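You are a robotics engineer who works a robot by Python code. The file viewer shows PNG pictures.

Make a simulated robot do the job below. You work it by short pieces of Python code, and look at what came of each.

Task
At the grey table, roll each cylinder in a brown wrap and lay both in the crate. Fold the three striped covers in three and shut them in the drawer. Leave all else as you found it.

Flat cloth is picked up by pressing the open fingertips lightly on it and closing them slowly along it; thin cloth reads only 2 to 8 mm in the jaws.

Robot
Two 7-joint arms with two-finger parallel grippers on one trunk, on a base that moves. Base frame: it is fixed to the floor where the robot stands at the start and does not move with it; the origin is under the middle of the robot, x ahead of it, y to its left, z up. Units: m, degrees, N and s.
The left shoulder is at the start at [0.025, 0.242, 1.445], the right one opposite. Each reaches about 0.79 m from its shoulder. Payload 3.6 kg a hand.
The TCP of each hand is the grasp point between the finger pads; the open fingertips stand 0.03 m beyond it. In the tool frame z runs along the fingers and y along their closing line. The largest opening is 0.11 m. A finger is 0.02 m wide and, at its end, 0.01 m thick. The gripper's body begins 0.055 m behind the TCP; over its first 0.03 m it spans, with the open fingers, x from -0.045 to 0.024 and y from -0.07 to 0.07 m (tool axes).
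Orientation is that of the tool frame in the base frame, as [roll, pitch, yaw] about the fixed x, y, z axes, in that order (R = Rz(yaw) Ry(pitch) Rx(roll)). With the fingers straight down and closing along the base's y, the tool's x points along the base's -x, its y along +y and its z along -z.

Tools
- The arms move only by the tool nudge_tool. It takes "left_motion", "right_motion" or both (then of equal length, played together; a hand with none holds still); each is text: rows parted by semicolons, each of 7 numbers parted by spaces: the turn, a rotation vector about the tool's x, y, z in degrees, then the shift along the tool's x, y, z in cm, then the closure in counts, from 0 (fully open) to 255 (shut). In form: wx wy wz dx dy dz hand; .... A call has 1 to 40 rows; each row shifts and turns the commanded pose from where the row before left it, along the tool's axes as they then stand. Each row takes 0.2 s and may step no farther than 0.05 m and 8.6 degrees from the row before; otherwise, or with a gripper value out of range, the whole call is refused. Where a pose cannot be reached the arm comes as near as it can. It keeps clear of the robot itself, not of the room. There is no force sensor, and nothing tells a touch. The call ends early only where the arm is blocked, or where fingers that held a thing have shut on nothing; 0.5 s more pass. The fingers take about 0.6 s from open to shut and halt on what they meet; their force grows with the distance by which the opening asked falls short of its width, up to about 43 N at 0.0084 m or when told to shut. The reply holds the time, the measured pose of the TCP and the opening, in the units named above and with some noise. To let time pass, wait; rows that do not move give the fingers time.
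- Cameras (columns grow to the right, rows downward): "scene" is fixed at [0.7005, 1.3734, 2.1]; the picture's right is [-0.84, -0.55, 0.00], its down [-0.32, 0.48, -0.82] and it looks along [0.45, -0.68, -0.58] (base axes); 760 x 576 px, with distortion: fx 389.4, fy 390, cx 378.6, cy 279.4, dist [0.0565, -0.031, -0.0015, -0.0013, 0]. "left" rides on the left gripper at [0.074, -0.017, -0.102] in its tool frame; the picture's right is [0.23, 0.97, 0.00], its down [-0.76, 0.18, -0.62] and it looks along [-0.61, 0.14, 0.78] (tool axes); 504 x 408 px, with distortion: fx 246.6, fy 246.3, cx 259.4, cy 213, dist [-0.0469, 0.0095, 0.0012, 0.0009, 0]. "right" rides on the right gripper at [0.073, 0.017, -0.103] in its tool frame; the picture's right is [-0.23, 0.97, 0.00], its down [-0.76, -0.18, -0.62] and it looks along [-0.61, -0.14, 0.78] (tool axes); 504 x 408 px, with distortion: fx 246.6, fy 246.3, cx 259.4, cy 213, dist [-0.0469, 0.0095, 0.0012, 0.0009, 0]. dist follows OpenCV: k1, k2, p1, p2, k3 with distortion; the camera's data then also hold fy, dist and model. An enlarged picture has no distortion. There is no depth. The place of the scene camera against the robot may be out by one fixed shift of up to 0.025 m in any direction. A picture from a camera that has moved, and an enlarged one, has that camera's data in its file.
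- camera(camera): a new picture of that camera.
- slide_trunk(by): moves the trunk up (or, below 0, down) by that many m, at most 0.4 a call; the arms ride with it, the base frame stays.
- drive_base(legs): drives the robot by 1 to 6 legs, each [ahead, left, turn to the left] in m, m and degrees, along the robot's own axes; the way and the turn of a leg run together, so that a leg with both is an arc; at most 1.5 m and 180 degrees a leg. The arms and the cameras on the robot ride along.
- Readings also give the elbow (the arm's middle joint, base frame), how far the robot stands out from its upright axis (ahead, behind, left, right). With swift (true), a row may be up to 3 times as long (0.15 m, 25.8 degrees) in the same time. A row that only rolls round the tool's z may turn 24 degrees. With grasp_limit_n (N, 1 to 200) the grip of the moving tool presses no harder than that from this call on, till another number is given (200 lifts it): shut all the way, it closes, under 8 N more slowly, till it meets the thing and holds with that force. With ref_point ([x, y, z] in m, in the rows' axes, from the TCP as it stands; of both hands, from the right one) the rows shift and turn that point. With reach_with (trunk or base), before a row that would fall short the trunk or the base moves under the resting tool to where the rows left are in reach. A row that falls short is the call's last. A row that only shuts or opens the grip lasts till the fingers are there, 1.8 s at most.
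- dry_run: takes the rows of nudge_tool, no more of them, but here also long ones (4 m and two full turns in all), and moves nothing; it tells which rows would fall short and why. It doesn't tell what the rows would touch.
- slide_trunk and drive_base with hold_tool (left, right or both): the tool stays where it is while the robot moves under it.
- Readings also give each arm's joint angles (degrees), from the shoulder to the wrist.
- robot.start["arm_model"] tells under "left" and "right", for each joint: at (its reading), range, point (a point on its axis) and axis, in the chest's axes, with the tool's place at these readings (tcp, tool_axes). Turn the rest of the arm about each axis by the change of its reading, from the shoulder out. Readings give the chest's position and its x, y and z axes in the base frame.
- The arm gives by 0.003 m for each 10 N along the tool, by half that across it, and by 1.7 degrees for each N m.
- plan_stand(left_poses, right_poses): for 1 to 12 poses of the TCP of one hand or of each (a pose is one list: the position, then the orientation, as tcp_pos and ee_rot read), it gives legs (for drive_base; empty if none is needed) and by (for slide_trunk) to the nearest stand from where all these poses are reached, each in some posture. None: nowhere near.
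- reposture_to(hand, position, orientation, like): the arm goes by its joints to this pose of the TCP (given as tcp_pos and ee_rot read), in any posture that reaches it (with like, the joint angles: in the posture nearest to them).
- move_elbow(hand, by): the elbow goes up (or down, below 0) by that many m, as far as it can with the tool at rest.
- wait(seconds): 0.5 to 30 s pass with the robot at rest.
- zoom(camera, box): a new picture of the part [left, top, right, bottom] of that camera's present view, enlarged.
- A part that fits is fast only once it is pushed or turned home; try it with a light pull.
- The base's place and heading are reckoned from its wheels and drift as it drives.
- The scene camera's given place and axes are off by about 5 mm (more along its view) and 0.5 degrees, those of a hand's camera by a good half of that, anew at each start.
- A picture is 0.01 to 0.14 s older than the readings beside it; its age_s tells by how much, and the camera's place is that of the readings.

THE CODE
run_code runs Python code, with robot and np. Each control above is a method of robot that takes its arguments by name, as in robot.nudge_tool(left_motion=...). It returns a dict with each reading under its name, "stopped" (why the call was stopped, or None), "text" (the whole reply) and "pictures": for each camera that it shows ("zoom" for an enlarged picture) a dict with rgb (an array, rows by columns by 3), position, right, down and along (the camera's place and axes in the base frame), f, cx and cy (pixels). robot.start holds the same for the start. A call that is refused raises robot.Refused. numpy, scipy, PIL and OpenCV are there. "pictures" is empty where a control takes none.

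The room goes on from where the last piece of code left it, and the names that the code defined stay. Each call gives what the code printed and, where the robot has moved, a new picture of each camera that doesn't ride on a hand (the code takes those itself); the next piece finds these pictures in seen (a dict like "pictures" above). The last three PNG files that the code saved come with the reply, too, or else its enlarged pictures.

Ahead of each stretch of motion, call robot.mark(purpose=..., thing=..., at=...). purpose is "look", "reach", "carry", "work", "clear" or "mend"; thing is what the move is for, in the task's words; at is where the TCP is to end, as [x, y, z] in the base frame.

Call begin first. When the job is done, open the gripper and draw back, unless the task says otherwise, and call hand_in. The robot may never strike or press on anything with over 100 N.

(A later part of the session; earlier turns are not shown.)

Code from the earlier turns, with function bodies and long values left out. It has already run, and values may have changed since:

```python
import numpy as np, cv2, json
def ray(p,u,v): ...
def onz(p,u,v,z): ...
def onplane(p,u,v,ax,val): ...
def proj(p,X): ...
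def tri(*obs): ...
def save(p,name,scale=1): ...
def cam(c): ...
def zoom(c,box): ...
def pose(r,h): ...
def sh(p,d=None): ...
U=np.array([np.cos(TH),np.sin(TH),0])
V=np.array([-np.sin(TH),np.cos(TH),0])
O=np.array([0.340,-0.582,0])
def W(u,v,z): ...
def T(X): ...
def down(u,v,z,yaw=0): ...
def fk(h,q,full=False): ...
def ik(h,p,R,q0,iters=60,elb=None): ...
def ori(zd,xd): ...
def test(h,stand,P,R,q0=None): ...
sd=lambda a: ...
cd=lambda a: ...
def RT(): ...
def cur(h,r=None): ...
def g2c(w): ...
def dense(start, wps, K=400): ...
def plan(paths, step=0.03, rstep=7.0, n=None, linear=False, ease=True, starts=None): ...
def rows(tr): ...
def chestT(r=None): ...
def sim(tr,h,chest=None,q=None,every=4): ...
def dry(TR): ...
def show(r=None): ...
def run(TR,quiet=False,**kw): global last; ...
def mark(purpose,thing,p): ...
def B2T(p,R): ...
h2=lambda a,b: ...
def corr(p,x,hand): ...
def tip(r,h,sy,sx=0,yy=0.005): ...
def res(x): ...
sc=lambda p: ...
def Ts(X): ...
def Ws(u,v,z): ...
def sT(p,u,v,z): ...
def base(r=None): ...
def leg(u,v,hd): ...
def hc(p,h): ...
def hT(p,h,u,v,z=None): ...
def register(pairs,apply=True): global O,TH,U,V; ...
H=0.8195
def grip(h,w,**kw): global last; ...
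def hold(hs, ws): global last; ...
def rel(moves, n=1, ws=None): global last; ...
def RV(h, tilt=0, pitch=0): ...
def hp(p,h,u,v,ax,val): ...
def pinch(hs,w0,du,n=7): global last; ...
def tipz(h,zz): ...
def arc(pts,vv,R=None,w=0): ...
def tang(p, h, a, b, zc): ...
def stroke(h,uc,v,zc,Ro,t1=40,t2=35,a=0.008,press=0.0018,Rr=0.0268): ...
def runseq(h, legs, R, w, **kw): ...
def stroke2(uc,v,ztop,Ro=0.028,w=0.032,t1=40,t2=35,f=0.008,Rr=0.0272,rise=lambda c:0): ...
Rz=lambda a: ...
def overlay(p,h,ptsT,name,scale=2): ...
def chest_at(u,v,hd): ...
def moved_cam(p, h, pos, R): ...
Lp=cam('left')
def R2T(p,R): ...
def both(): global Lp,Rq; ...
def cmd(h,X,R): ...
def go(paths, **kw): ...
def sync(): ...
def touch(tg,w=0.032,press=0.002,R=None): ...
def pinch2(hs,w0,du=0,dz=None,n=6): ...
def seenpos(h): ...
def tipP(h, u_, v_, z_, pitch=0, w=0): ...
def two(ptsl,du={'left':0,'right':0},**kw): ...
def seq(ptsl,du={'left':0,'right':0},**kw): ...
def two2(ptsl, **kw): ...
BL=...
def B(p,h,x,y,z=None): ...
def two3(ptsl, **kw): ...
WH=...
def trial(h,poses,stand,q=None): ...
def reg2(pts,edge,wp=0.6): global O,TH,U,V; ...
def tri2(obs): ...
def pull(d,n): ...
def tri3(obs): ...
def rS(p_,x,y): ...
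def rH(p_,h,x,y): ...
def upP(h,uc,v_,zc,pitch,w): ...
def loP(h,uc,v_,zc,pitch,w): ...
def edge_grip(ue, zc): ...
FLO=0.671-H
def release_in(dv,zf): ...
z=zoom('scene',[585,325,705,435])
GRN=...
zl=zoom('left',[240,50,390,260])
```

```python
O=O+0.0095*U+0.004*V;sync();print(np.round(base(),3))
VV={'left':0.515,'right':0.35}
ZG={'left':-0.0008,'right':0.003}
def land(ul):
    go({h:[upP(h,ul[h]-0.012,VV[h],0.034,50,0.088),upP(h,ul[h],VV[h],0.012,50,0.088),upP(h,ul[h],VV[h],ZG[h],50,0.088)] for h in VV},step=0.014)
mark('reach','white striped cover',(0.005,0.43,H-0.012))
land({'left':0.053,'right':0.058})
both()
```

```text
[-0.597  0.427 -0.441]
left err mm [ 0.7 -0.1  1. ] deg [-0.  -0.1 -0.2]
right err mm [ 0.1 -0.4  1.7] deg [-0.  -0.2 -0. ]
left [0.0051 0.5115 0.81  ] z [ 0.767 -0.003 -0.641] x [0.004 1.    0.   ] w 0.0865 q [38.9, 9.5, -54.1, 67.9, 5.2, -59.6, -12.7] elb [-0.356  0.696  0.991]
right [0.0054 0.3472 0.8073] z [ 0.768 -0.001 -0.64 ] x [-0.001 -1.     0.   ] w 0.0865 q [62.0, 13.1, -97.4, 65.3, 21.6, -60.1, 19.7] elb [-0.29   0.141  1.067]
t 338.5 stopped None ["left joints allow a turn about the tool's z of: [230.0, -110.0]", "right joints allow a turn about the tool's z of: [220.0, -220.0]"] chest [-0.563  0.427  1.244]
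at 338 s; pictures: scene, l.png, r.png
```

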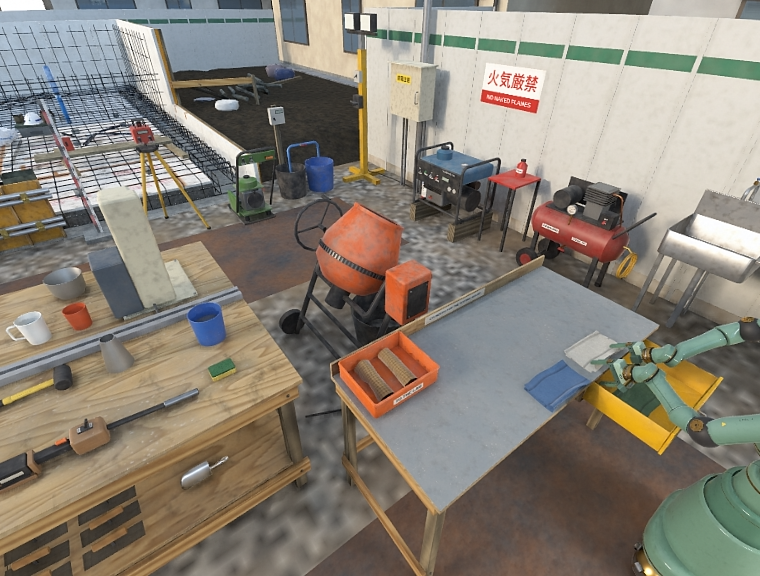

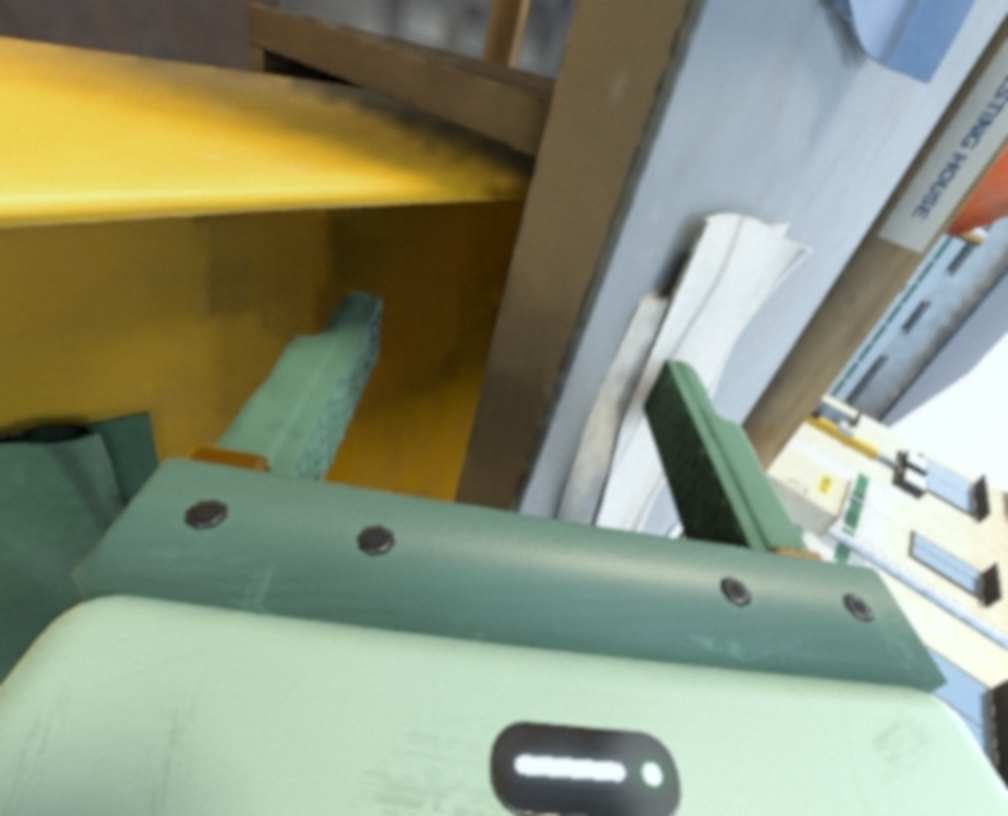

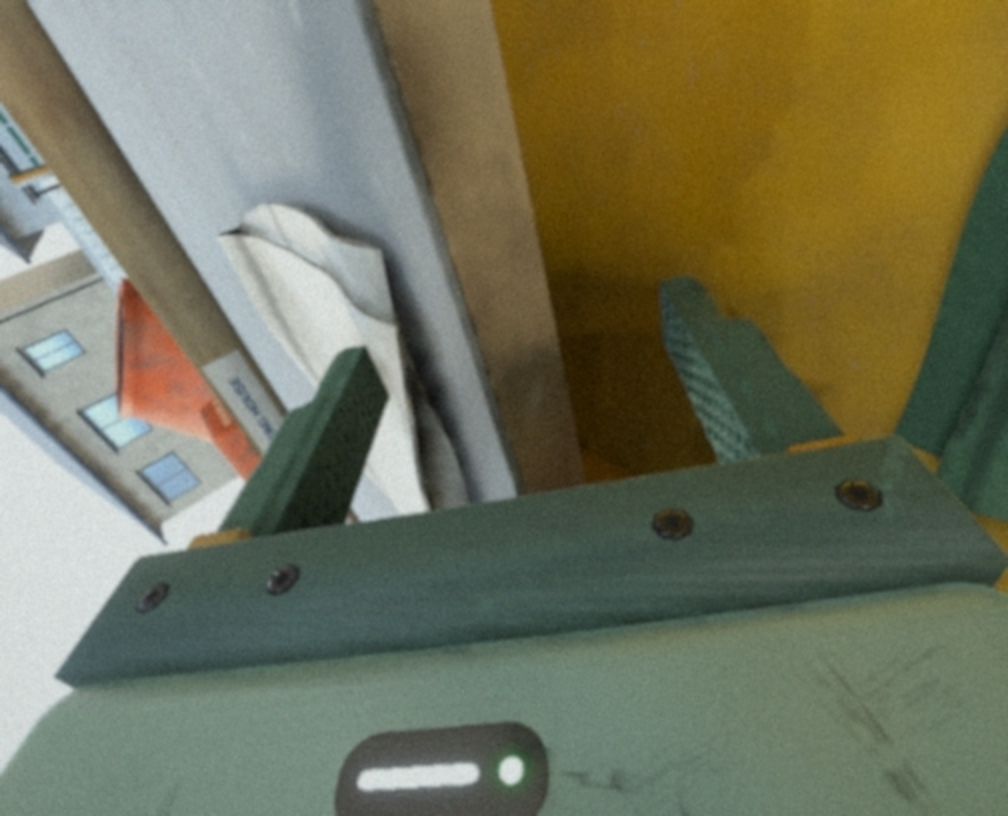

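```python
ZG={'left':-0.0014,'right':0.0027}
mark('work','white striped cover',(-0.03,0.43,H+0.02))
go({'left':[upP('left',0.014,VV['left'],ZG['left'],50,0.088)],'right':[upP('right',0.017,VV['right'],ZG['right'],50,0.088)]},step=0.009)
both()
edge_grip({'left':-0.002,'right':0.002},ZG)
both()
z=zoom('scene',[565,310,665,400]);save(z,'z.png')
```

```text
left err mm [0.7 0.1 1.9] deg [-0.  -0.4 -0. ]
right err mm [1.2 0.1 2. ] deg [-0.  -0.3 -0.1]
left [-0.0339  0.5117  0.8103] z [ 0.771 -0.001 -0.637] x [ 0.001  1.    -0.   ] w 0.0868 q [32.6, 12.4, -53.2, 78.6, 3.4, -65.4, -10.3] elb [-0.386  0.712  0.974]
right [-0.0345  0.3477  0.8073] z [ 0.769 -0.002 -0.639] x [-0.002 -1.    -0.   ] w 0.0865 q [58.8, 17.3, -96.0, 76.5, 20.0, -68.9, 23.9] elb [-0.303  0.119  1.055]
t 340.3 stopped None ["left joints allow a turn about the tool's z of: [230.0, -100.0]", "right joints allow a turn about the tool's z of: [210.0, -230.0]"] chest [-0.563  0.427  1.244]
left err mm [ 0.3 -0.1  1.2] deg [-0.  -0.3 -0. ]
right err mm [ 0.4 -0.4 -0.2] deg [-0.1 -0.2  0.2]
left [-0.0302  0.5115  0.8426] z [ 0.885 -0.001 -0.465] x [0.001 1.    0.   ] w 0.0031 q [30.8, 14.1, -54.8, 82.7, -11.8, -62.5, -2.0] elb [-0.395  0.721  0.971]
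right [-0.0291  0.3472  0.8374] z [ 0.885  0.002 -0.466] x [ 0.003 -1.     0.002] w 0.0031 q [57.3, 18.7, -96.0, 80.0, 6.3, -73.8, 32.6] elb [-0.31   0.111  1.051]
t 343.0 stopped None ["left joints allow a turn about the tool's z of: [240.0, -100.0]", "right joints allow a turn about the tool's z of: [210.0, -240.0]"] chest [-0.563  0.427  1.245]
at 343 s; pictures: scene, l.png, r.png, z.png
```

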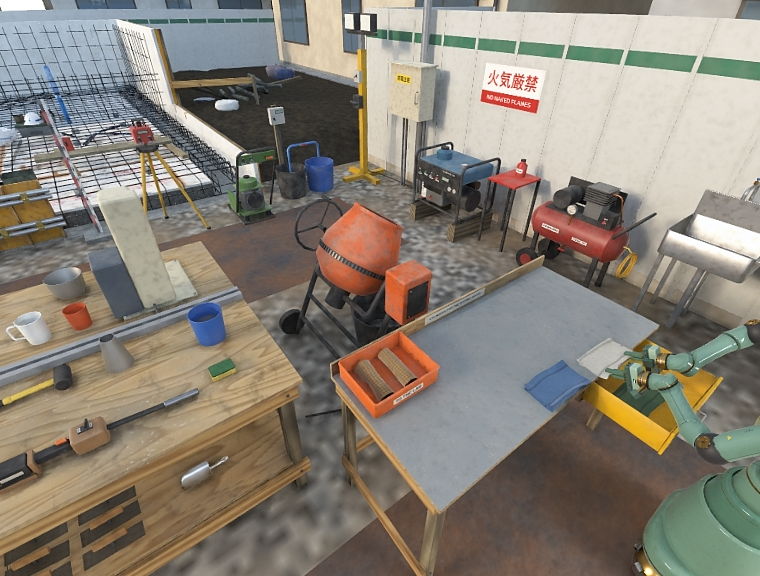

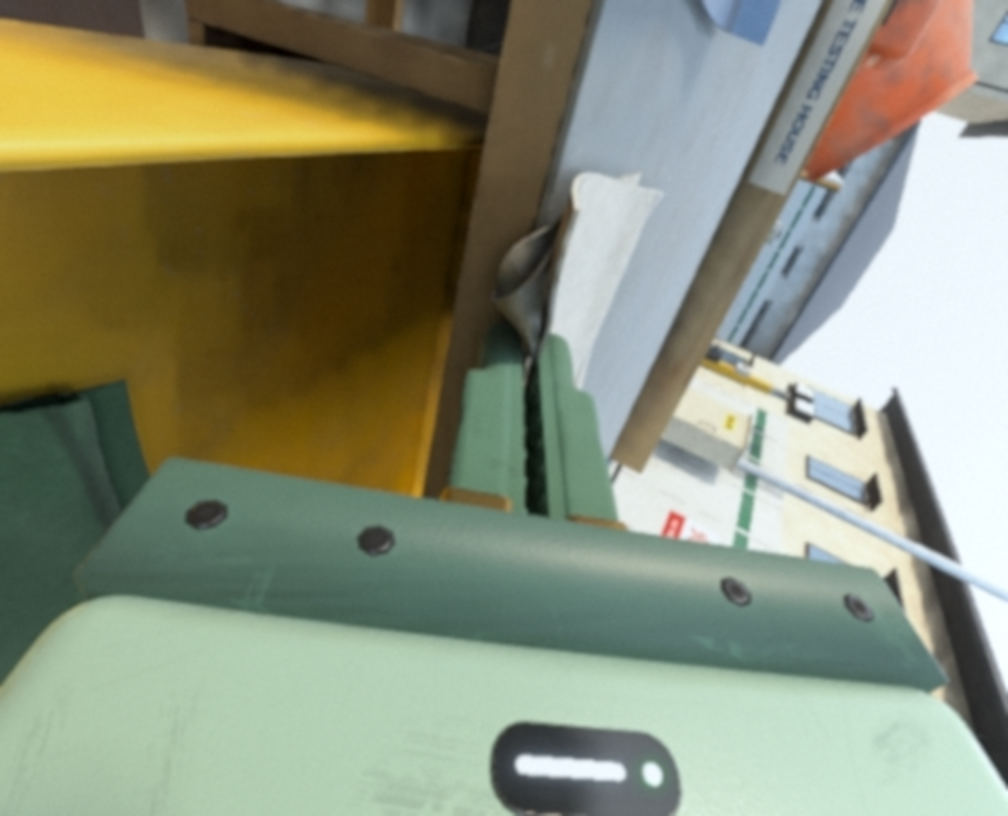

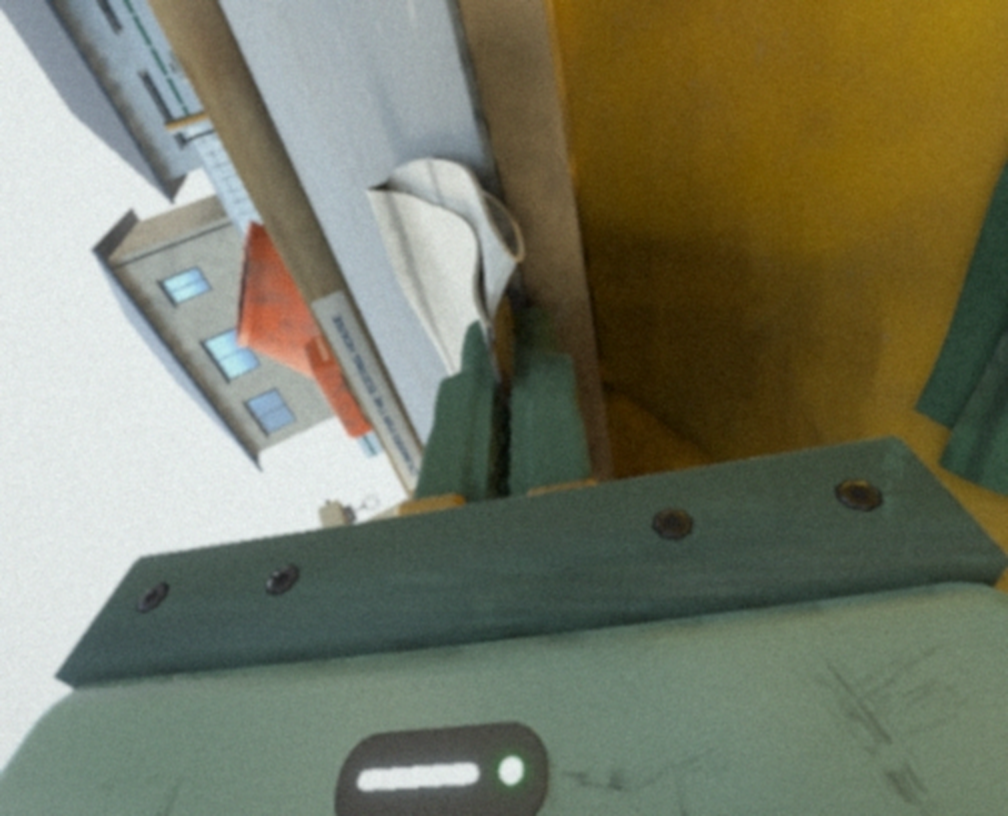

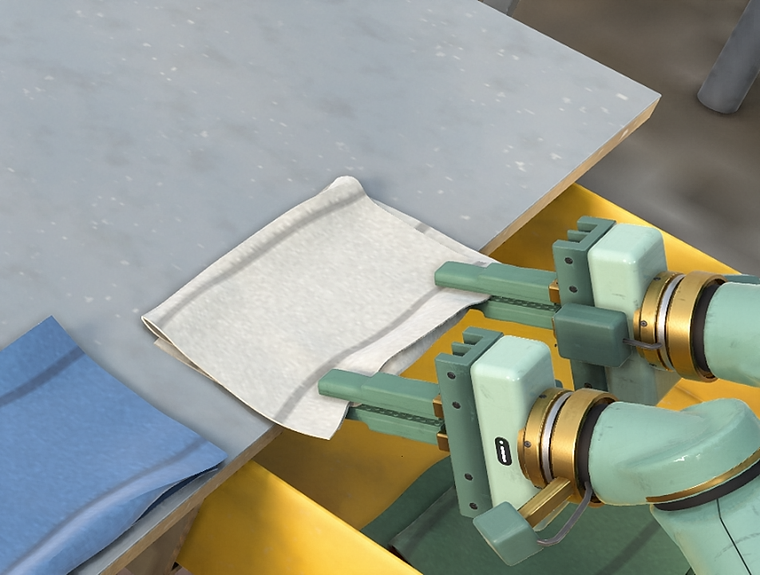

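```python
mark('carry','white striped cover',(-0.15,0.333,0.72))
two3([(0.0,0.05,55,0,0.003,0,0.0),(0.0,0.11,45,0,0.002,0,-0.005),(-0.022,0.125,40,0,0,0,-0.04),(-0.042,0.07,38,0,0,0,-0.09),(-0.038,0.0,38,0,0,0,-0.1),(-0.02,FLO+0.122,38,0,0,0,-0.1)],step=0.022)
both()
z=zoom('scene',[585,325,705,435]);save(z,'z.png')
```

```text
left err mm [-0.4 -0.4  0. ] deg [-0.  -0.2 -0.3]
right err mm [ 0.2 -0.1 -0. ] deg [ 0.  -0.1  0.2]
left [-0.0357  0.4112  0.8208] z [ 0.618 -0.004 -0.786] x [ 0.006  1.    -0.   ] w 0.0031 q [41.1, -3.6, -54.5, 64.5, 17.1, -77.9, -11.4] elb [-0.349  0.624  1.   ]
right [-0.0401  0.2475  0.8145] z [ 0.617  0.002 -0.787] x [ 0.003 -1.    -0.   ] w 0.0031 q [59.9, 32.9, -89.7, 85.3, 37.2, -63.0, 4.2] elb [-0.322  0.038  1.08 ]
t 347.5 stopped None ["left joints allow a turn about the tool's z of: [210.0, -70.0]", "right joints allow a turn about the tool's z of: [240.0, -220.0]"] chest [-0.563  0.427  1.244]
at 348 s; pictures: scene, l.png, r.png, z.png
```

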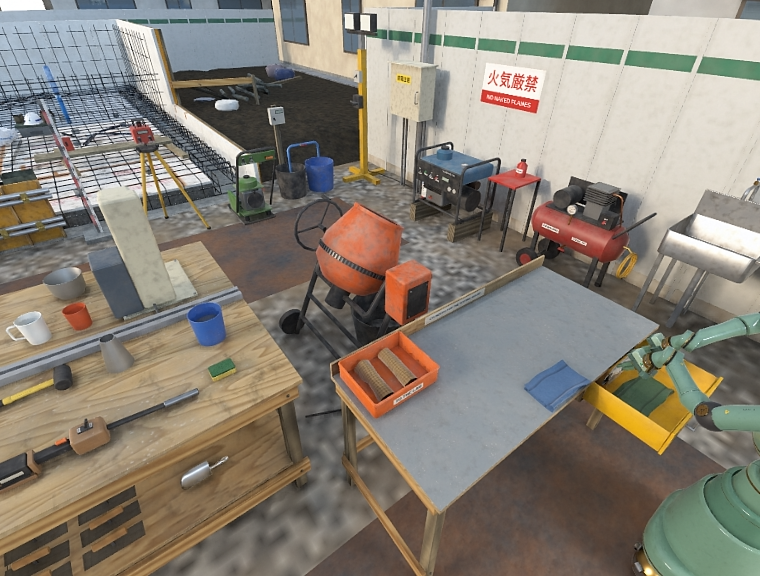

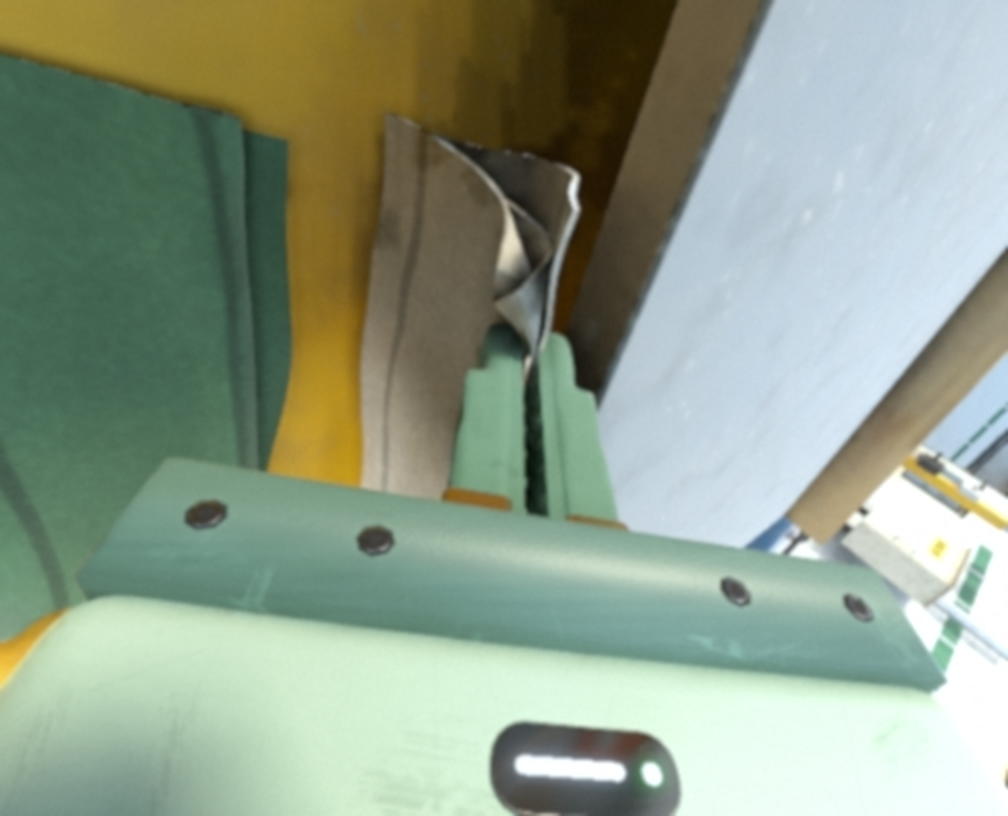

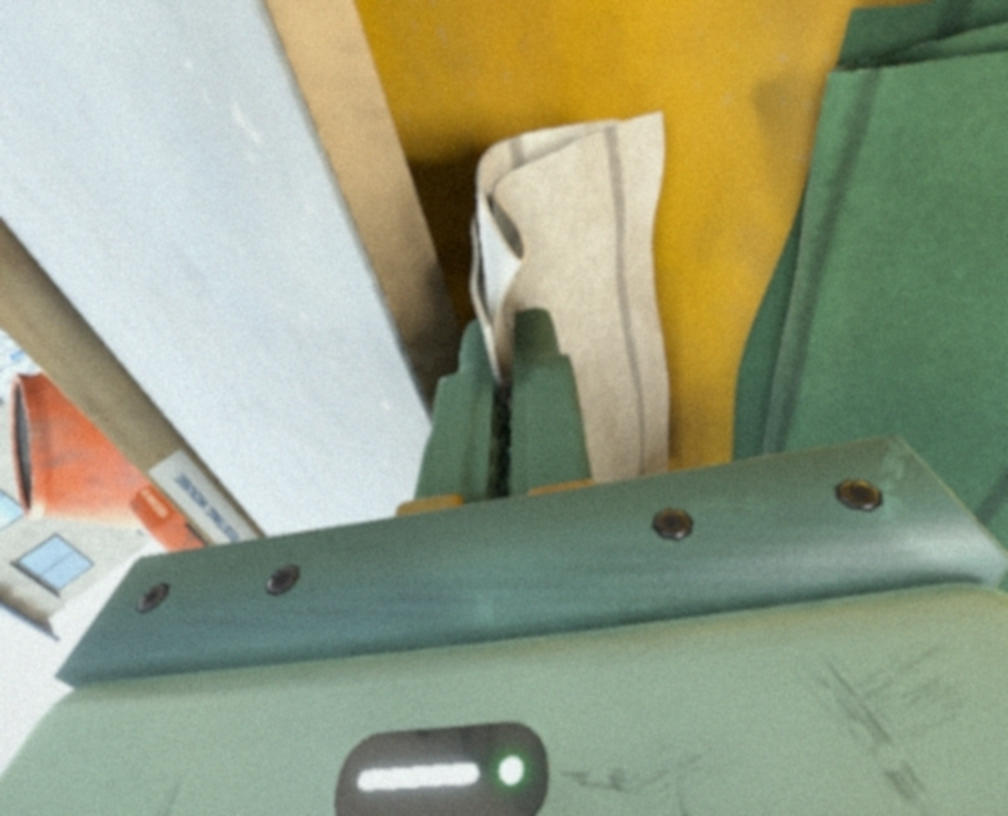

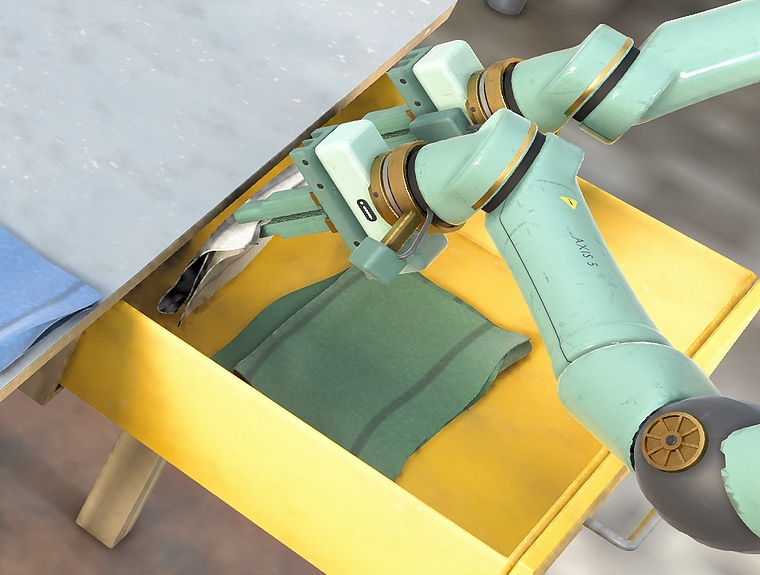

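```python
print(tri3([rH(Lp,'l',387,113),rS(z,179,326)]))
LAYW=[(-0.020,0.108,38),(-0.034,0.096,37),(-0.062,0.081,35),(-0.095,0.057,32),(-0.121,0.034,30),(-0.134,0.021,29)]
two3([(a,FLO+b,c,0,0,0.001,-0.1) for a,b,c in LAYW],step=0.013)
both()
z=zoom('scene',[585,325,705,435]);save(z,'z.png')
```

```text
(array([-0.0197,  0.4592,  0.6964]), [1.2, 1.2])
left err mm [-0.  -0.7  0.1] deg [ 0.1 -0.  -0.2]
right err mm [-0.4 -0.3 -0.4] deg [-0.   0.1  0.2]
left [-0.145   0.4109  0.7219] z [ 0.485 -0.001 -0.875] x [0.004 1.    0.002] w 0.0031 q [28.5, -1.6, -59.0, 66.9, 14.8, -77.2, -6.3] elb [-0.407  0.634  0.961]
right [-0.1509  0.2473  0.717 ] z [ 0.483  0.001 -0.875] x [ 0.003 -1.     0.   ] w 0.0031 q [48.2, 34.0, -93.5, 87.8, 31.4, -62.8, 10.8] elb [-0.363  0.033  1.038]
t 351.2 stopped None ["left joints allow a turn about the tool's z of: [220.0, -50.0]", "right joints allow a turn about the tool's z of: [230.0, -220.0]"] chest [-0.563  0.427  1.244]
at 351 s; pictures: scene, l.png, r.png, z.png
```

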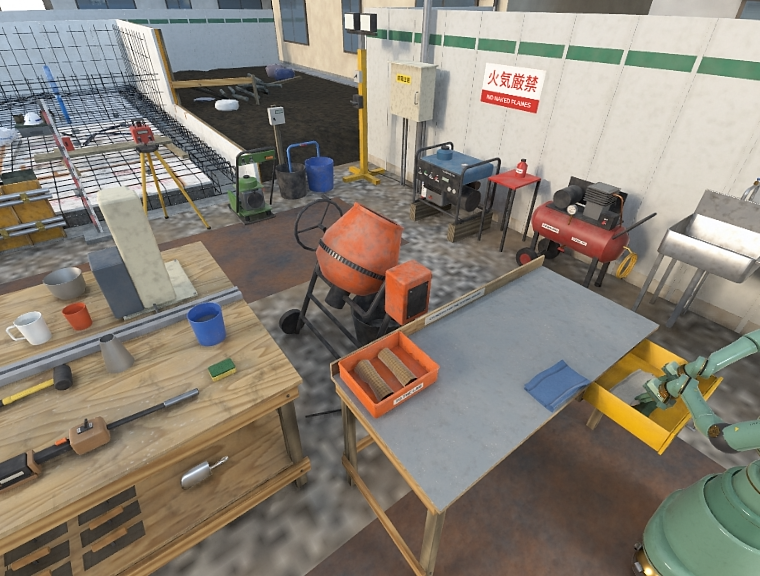

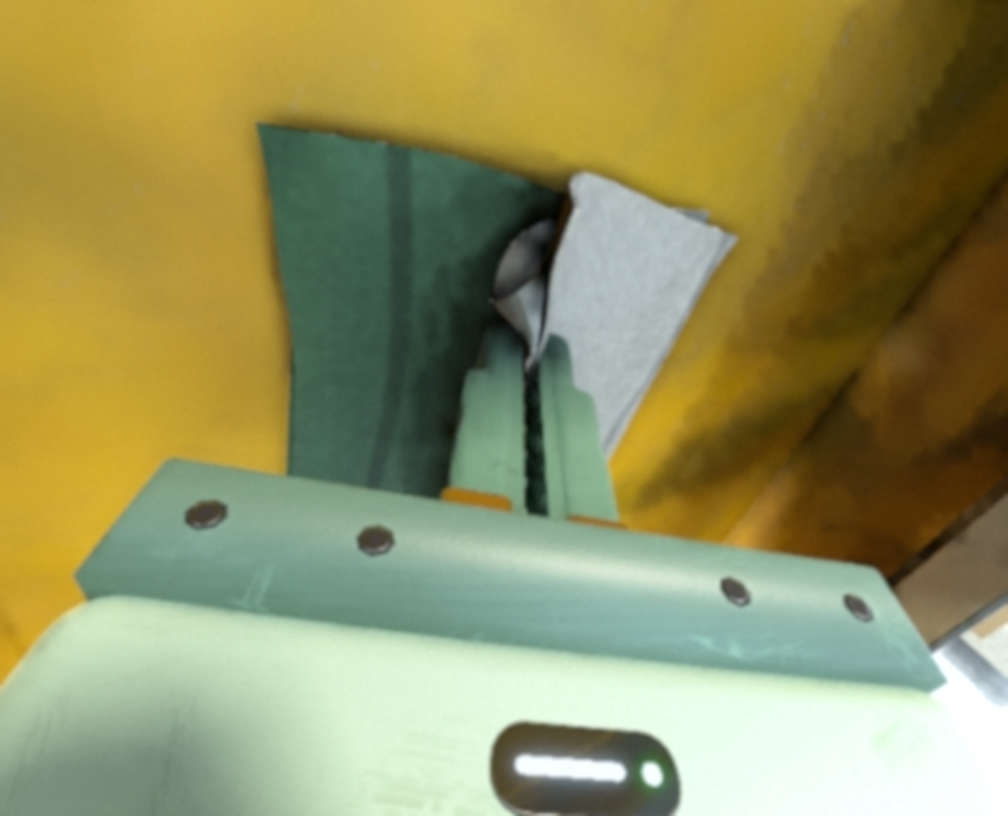

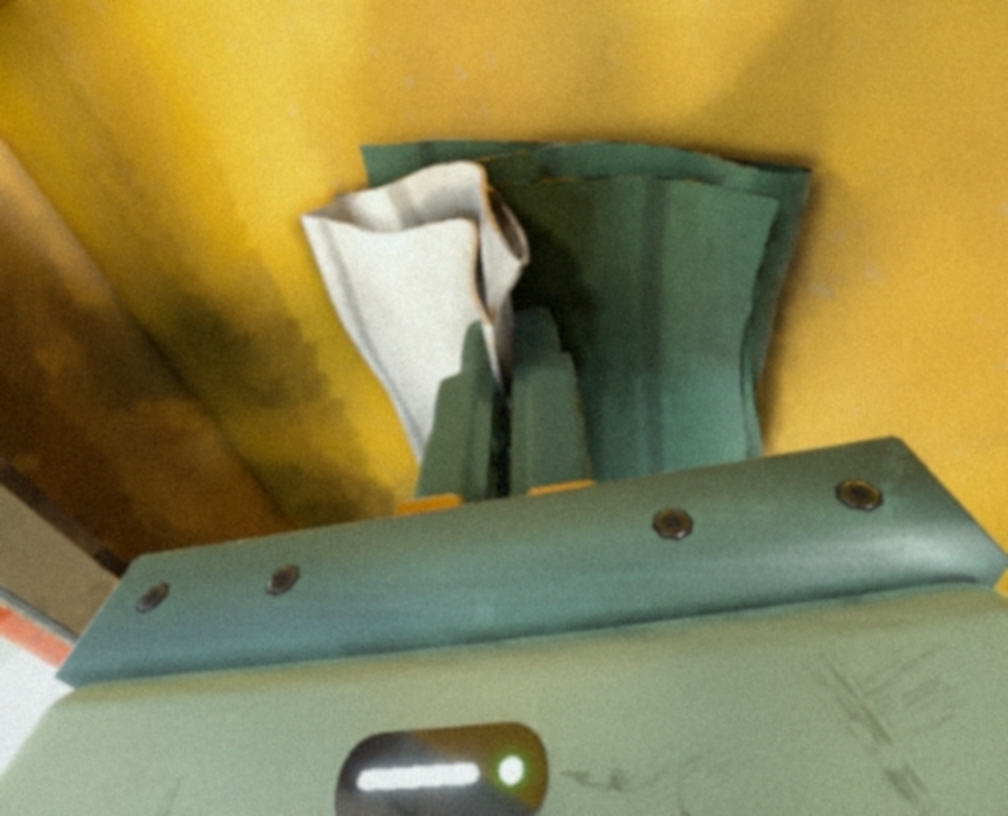

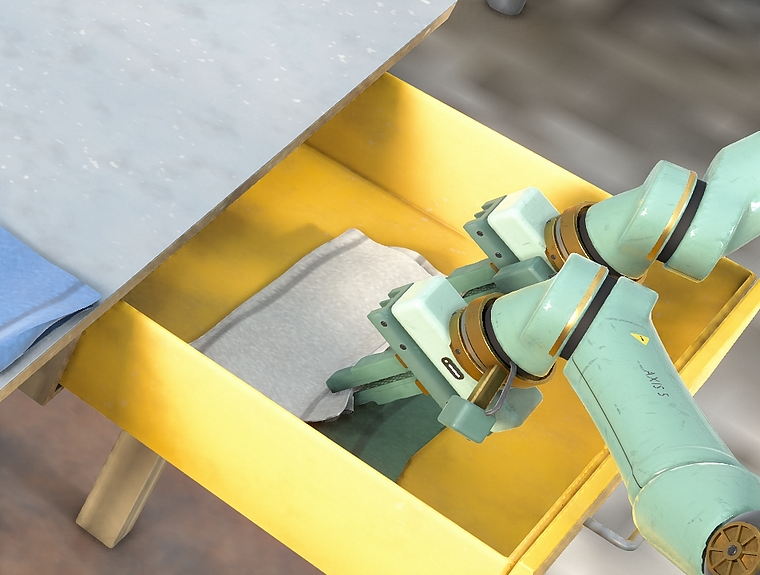

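```python
mark('clear','white striped cover',(-0.15,0.333,0.79))
two3([(-0.134+0.010*cd(29),FLO+0.020+0.011*sd(29),29,0.025,0,0.001,-0.1)],n=3,ease=False,quiet=True)
two3([(-0.153,FLO+0.048,26,0.028,0,0,-0.1),(-0.145,FLO+0.092,26,0.035,0,0,-0.1)],step=0.014,quiet=True)
both()
z=zoom('scene',[585,325,705,435]);save(z,'z.png')
```

```text
at 354 s; pictures: scene, l.png, r.png, z.png
```

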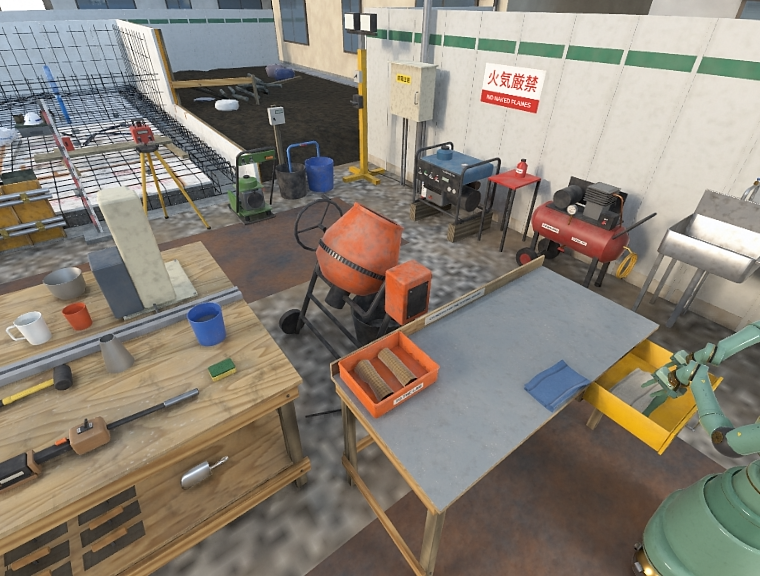

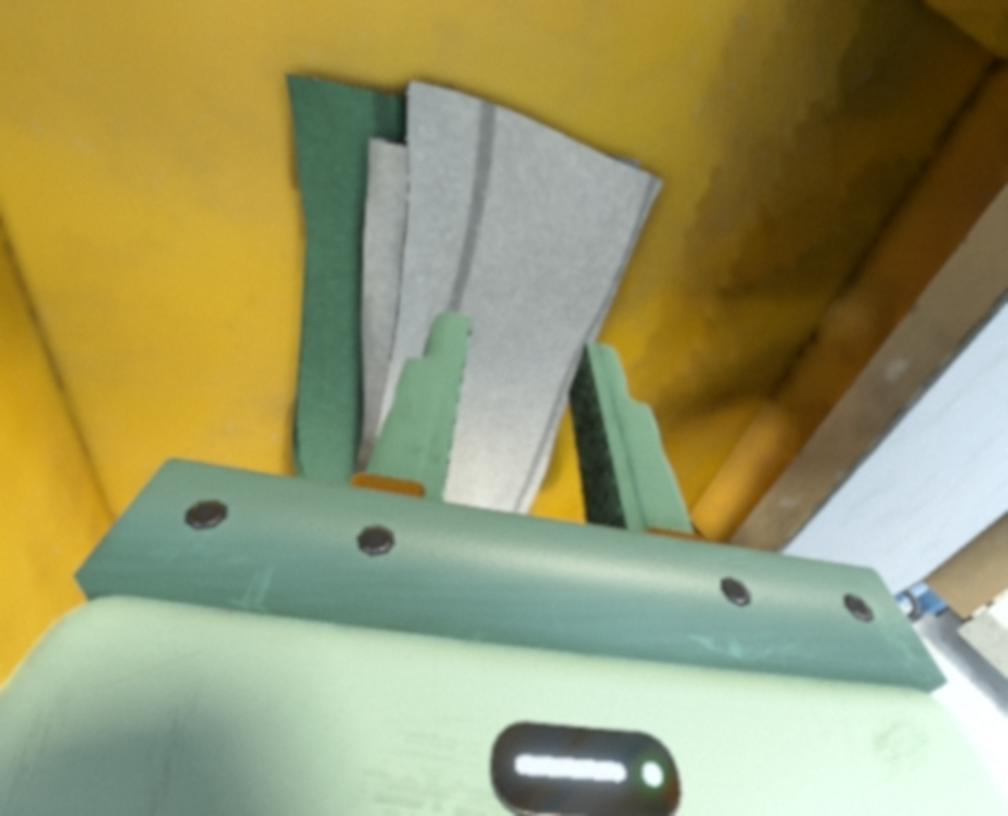

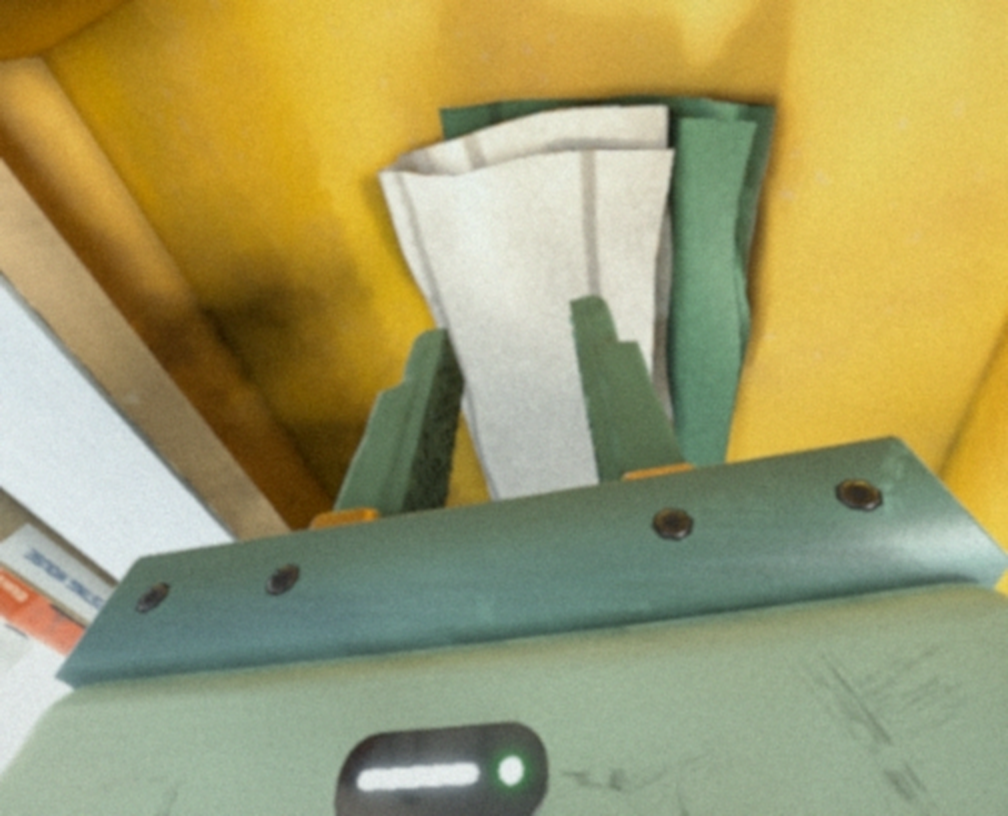

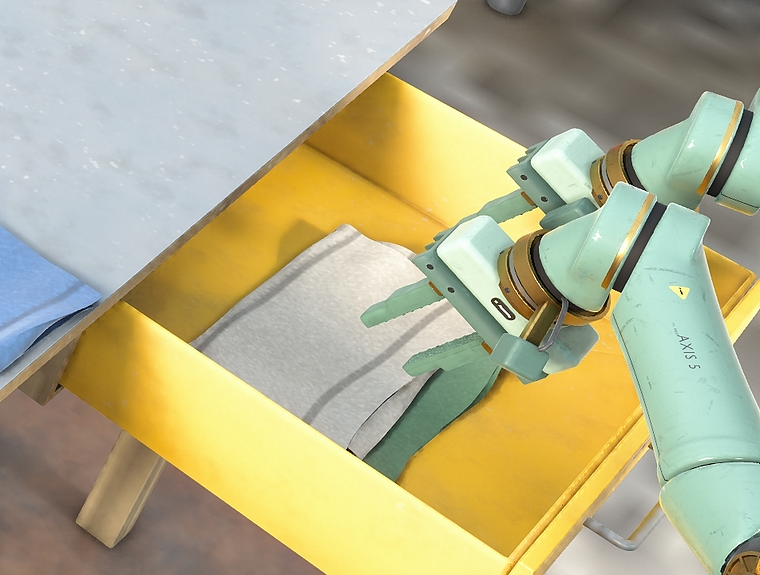

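```python
mark('reach','blue striped cover',(-0.03,0.74,H+0.03))
go({'left':[tipP('left',-0.10,0.435,0.02,36,0.05),upP('left',-0.012,0.557,0.058,50,0.088)],'right':[tipP('right',-0.10,0.27,0.02,36,0.05),upP('right',-0.012,0.382,0.058,50,0.088)]},step=0.03,quiet=True)
last=robot.drive_base(legs=[leg(-0.593,0.70,0)]);sync();show();print(base())
both()
```

```text
left [-0.056   0.8324  0.8674] z [ 0.765  0.003 -0.644] x [-0.005  1.     0.   ] w 0.089 q [29.6, 22.4, -49.9, 98.9, 14.7, -77.9, -11.6] elb [-0.4    1.041  0.979]
right [-0.0581  0.6578  0.8606] z [ 0.763  0.005 -0.647] x [ 0.008 -1.     0.002] w 0.089 q [57.2, 17.9, -88.9, 89.9, 26.8, -85.2, 22.6] elb [-0.298  0.391  1.052]
t 359.6 stopped None [] chest [-0.557  0.702  1.244]
(np.float64(-0.5968617959291548), np.float64(0.7015183114130201), np.float64(-0.04088355813806288))
at 360 s; pictures: scene, l.png, r.png
```

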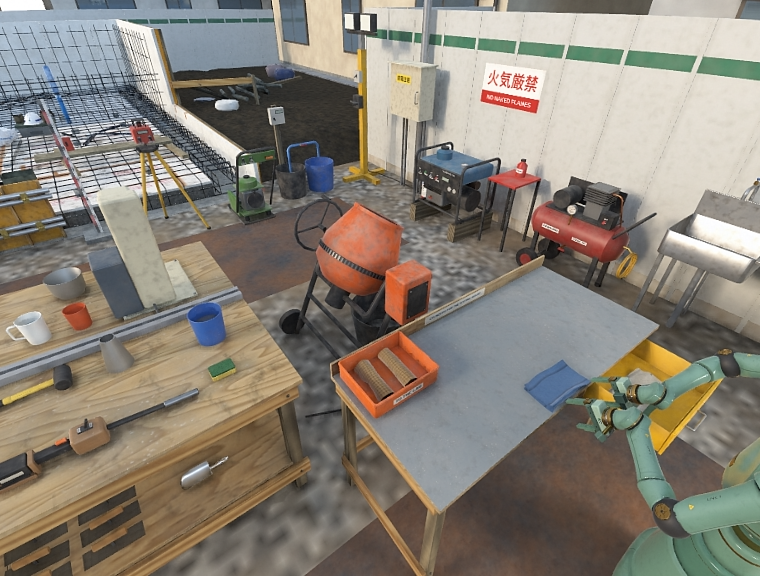

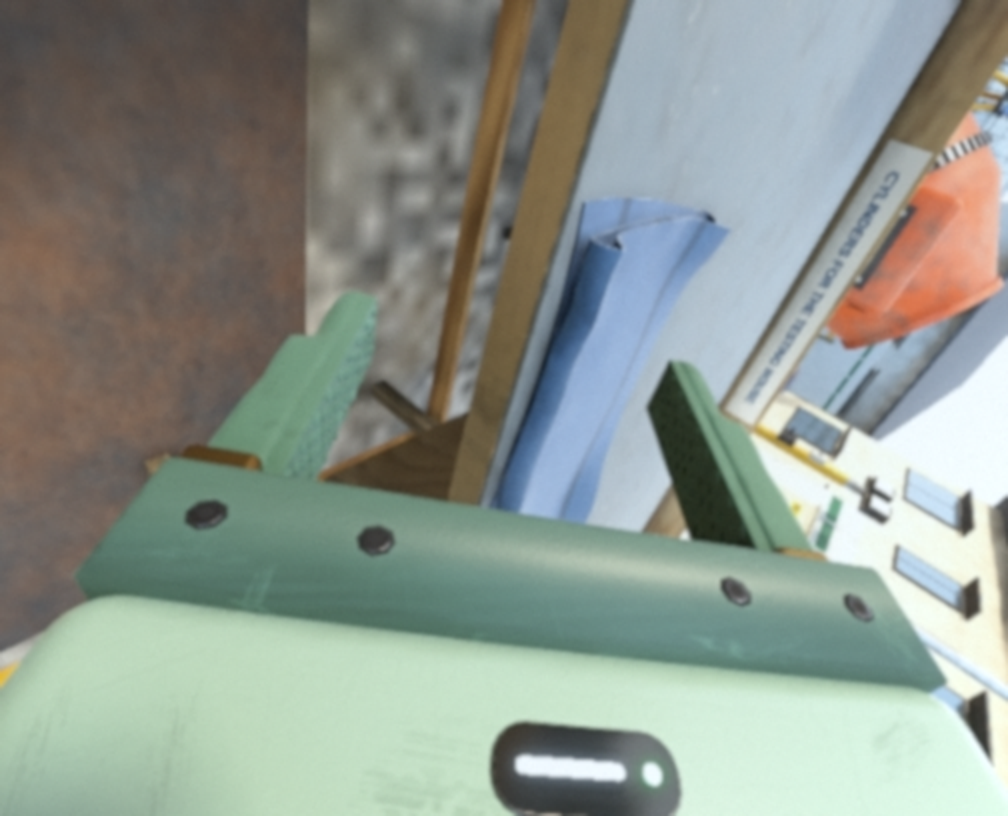

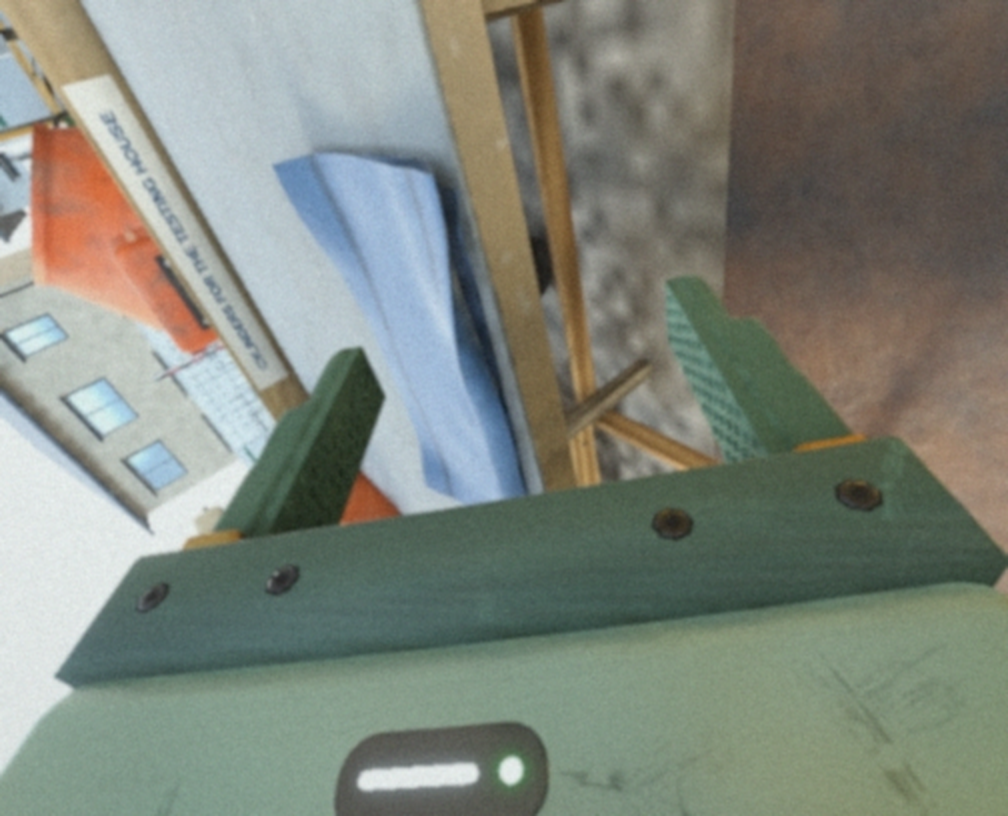

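```python
print('edge L',[hT(Lp,'l',*h2(*a),0.818).round(3).tolist() for a in [(633,3),(556,245),(485,503)]])
print('edge R',[hT(Rq,'r',*h2(*a),0.8165).round(3).tolist() for a in [(417,3),(478,245),(540,492)]])
print('blue L',hT(Lp,'l',*h2(583,201),0.819).round(3),hT(Lp,'l',*h2(591,238),0.823).round(3),BL['botNL'].round(3),BL['foldL'].round(3))
print('blue R',hT(Rq,'r',*h2(433,173),0.823).round(3),hT(Rq,'r',*h2(273,165),0.823).round(3),BL['NR'].round(3),BL['FR'].round(3))
zr=zoom('right',[190,65,290,205]);save(zr,'zr.png',2)
zl=zoom('left',[245,85,345,225]);save(zl,'zl.png',2)
```

```text
edge L [[0.01, 0.928, 0.818], [0.006, 0.857, 0.818], [0.007, 0.718, 0.818]]
edge R [[0.008, 0.572, 0.816], [0.012, 0.644, 0.816], [0.019, 0.784, 0.816]]
blue L [0.013 0.872 0.819] [0.02  0.86  0.823] [0.007 0.874 0.82 ] [0.011 0.862 0.828]
blue R [0.017 0.617 0.823] [0.205 0.612 0.823] [0.002 0.623 0.824] [0.154 0.621 0.826]
at 360 s; pictures: zr.png, zl.png
```

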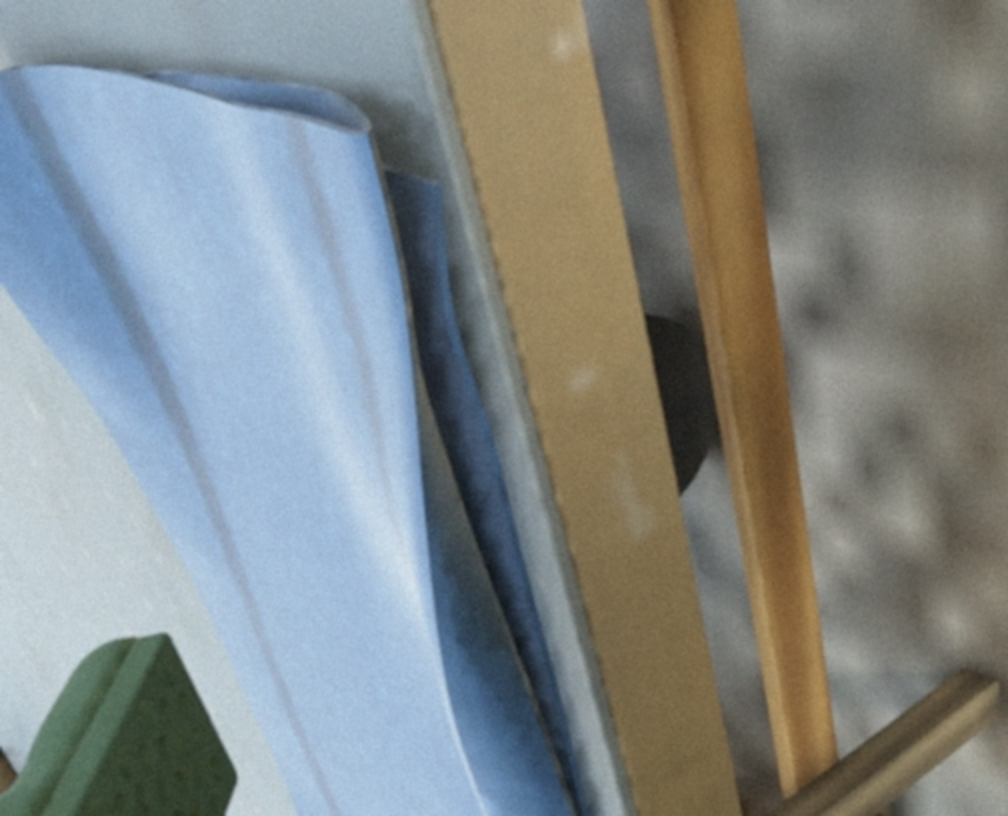

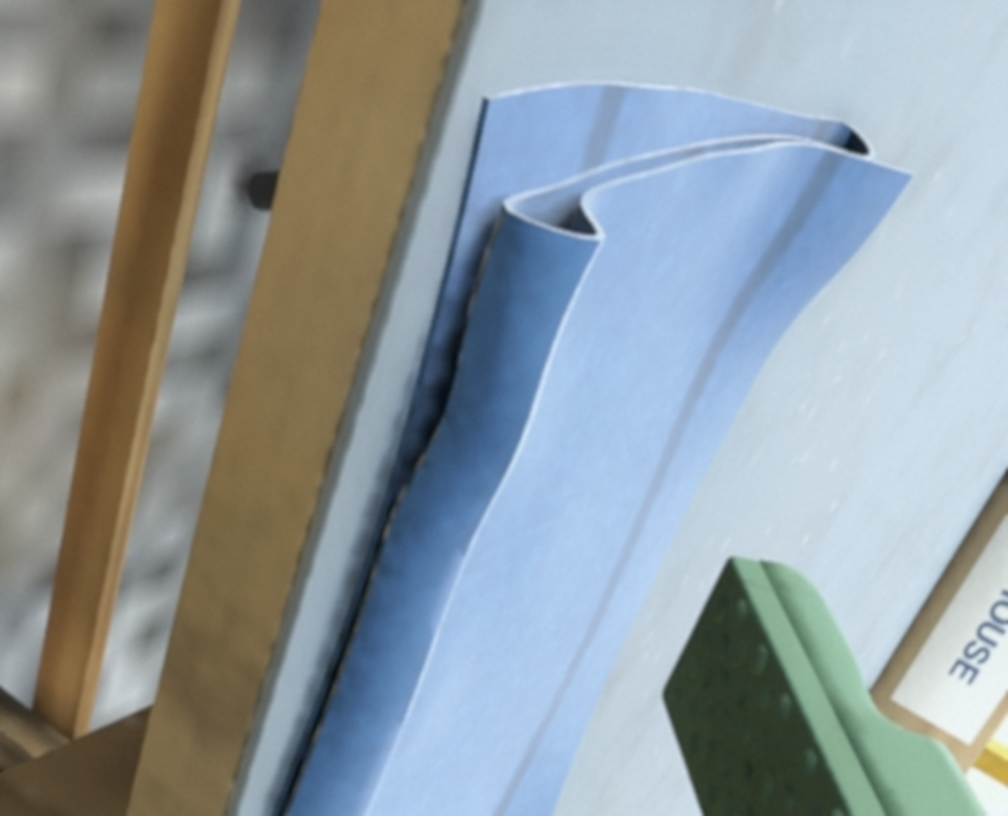

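```python
O=O+0.0095*U-0.002*V;sync();print(np.round(base(),3))
VV={'left':0.83,'right':0.66}
ZG={'left':-0.001,'right':0.0028}
mark('reach','blue striped cover',(-0.005,0.745,H-0.012))
land({'left':0.043,'right':0.045})
both()
```

```text
[-0.606  0.704 -0.041]
left err mm [-0.3 -0.5  1.1] deg [-0.1  0.2  0.1]
right err mm [ 0.1 -0.8  1.1] deg [ 0.2 -0.1 -0.1]
left [-0.0059  0.8261  0.8099] z [ 0.764 -0.    -0.645] x [-0.001  1.    -0.002] w 0.0893 q [37.2, 15.2, -53.6, 73.1, 7.9, -59.0, -14.2] elb [-0.372  1.005  0.99 ]
right [-0.0076  0.6568  0.8065] z [ 0.767  0.    -0.641] x [-0.002 -1.    -0.003] w 0.0893 q [57.9, 9.4, -91.4, 63.9, 19.5, -63.7, 17.5] elb [-0.301  0.439  1.05 ]
t 361.7 stopped None ["left joints allow a turn about the tool's z of: [230.0, -110.0]", "right joints allow a turn about the tool's z of: [200.0, -220.0]"] chest [-0.567  0.704  1.245]
at 362 s; pictures: scene, l.png, r.png
```

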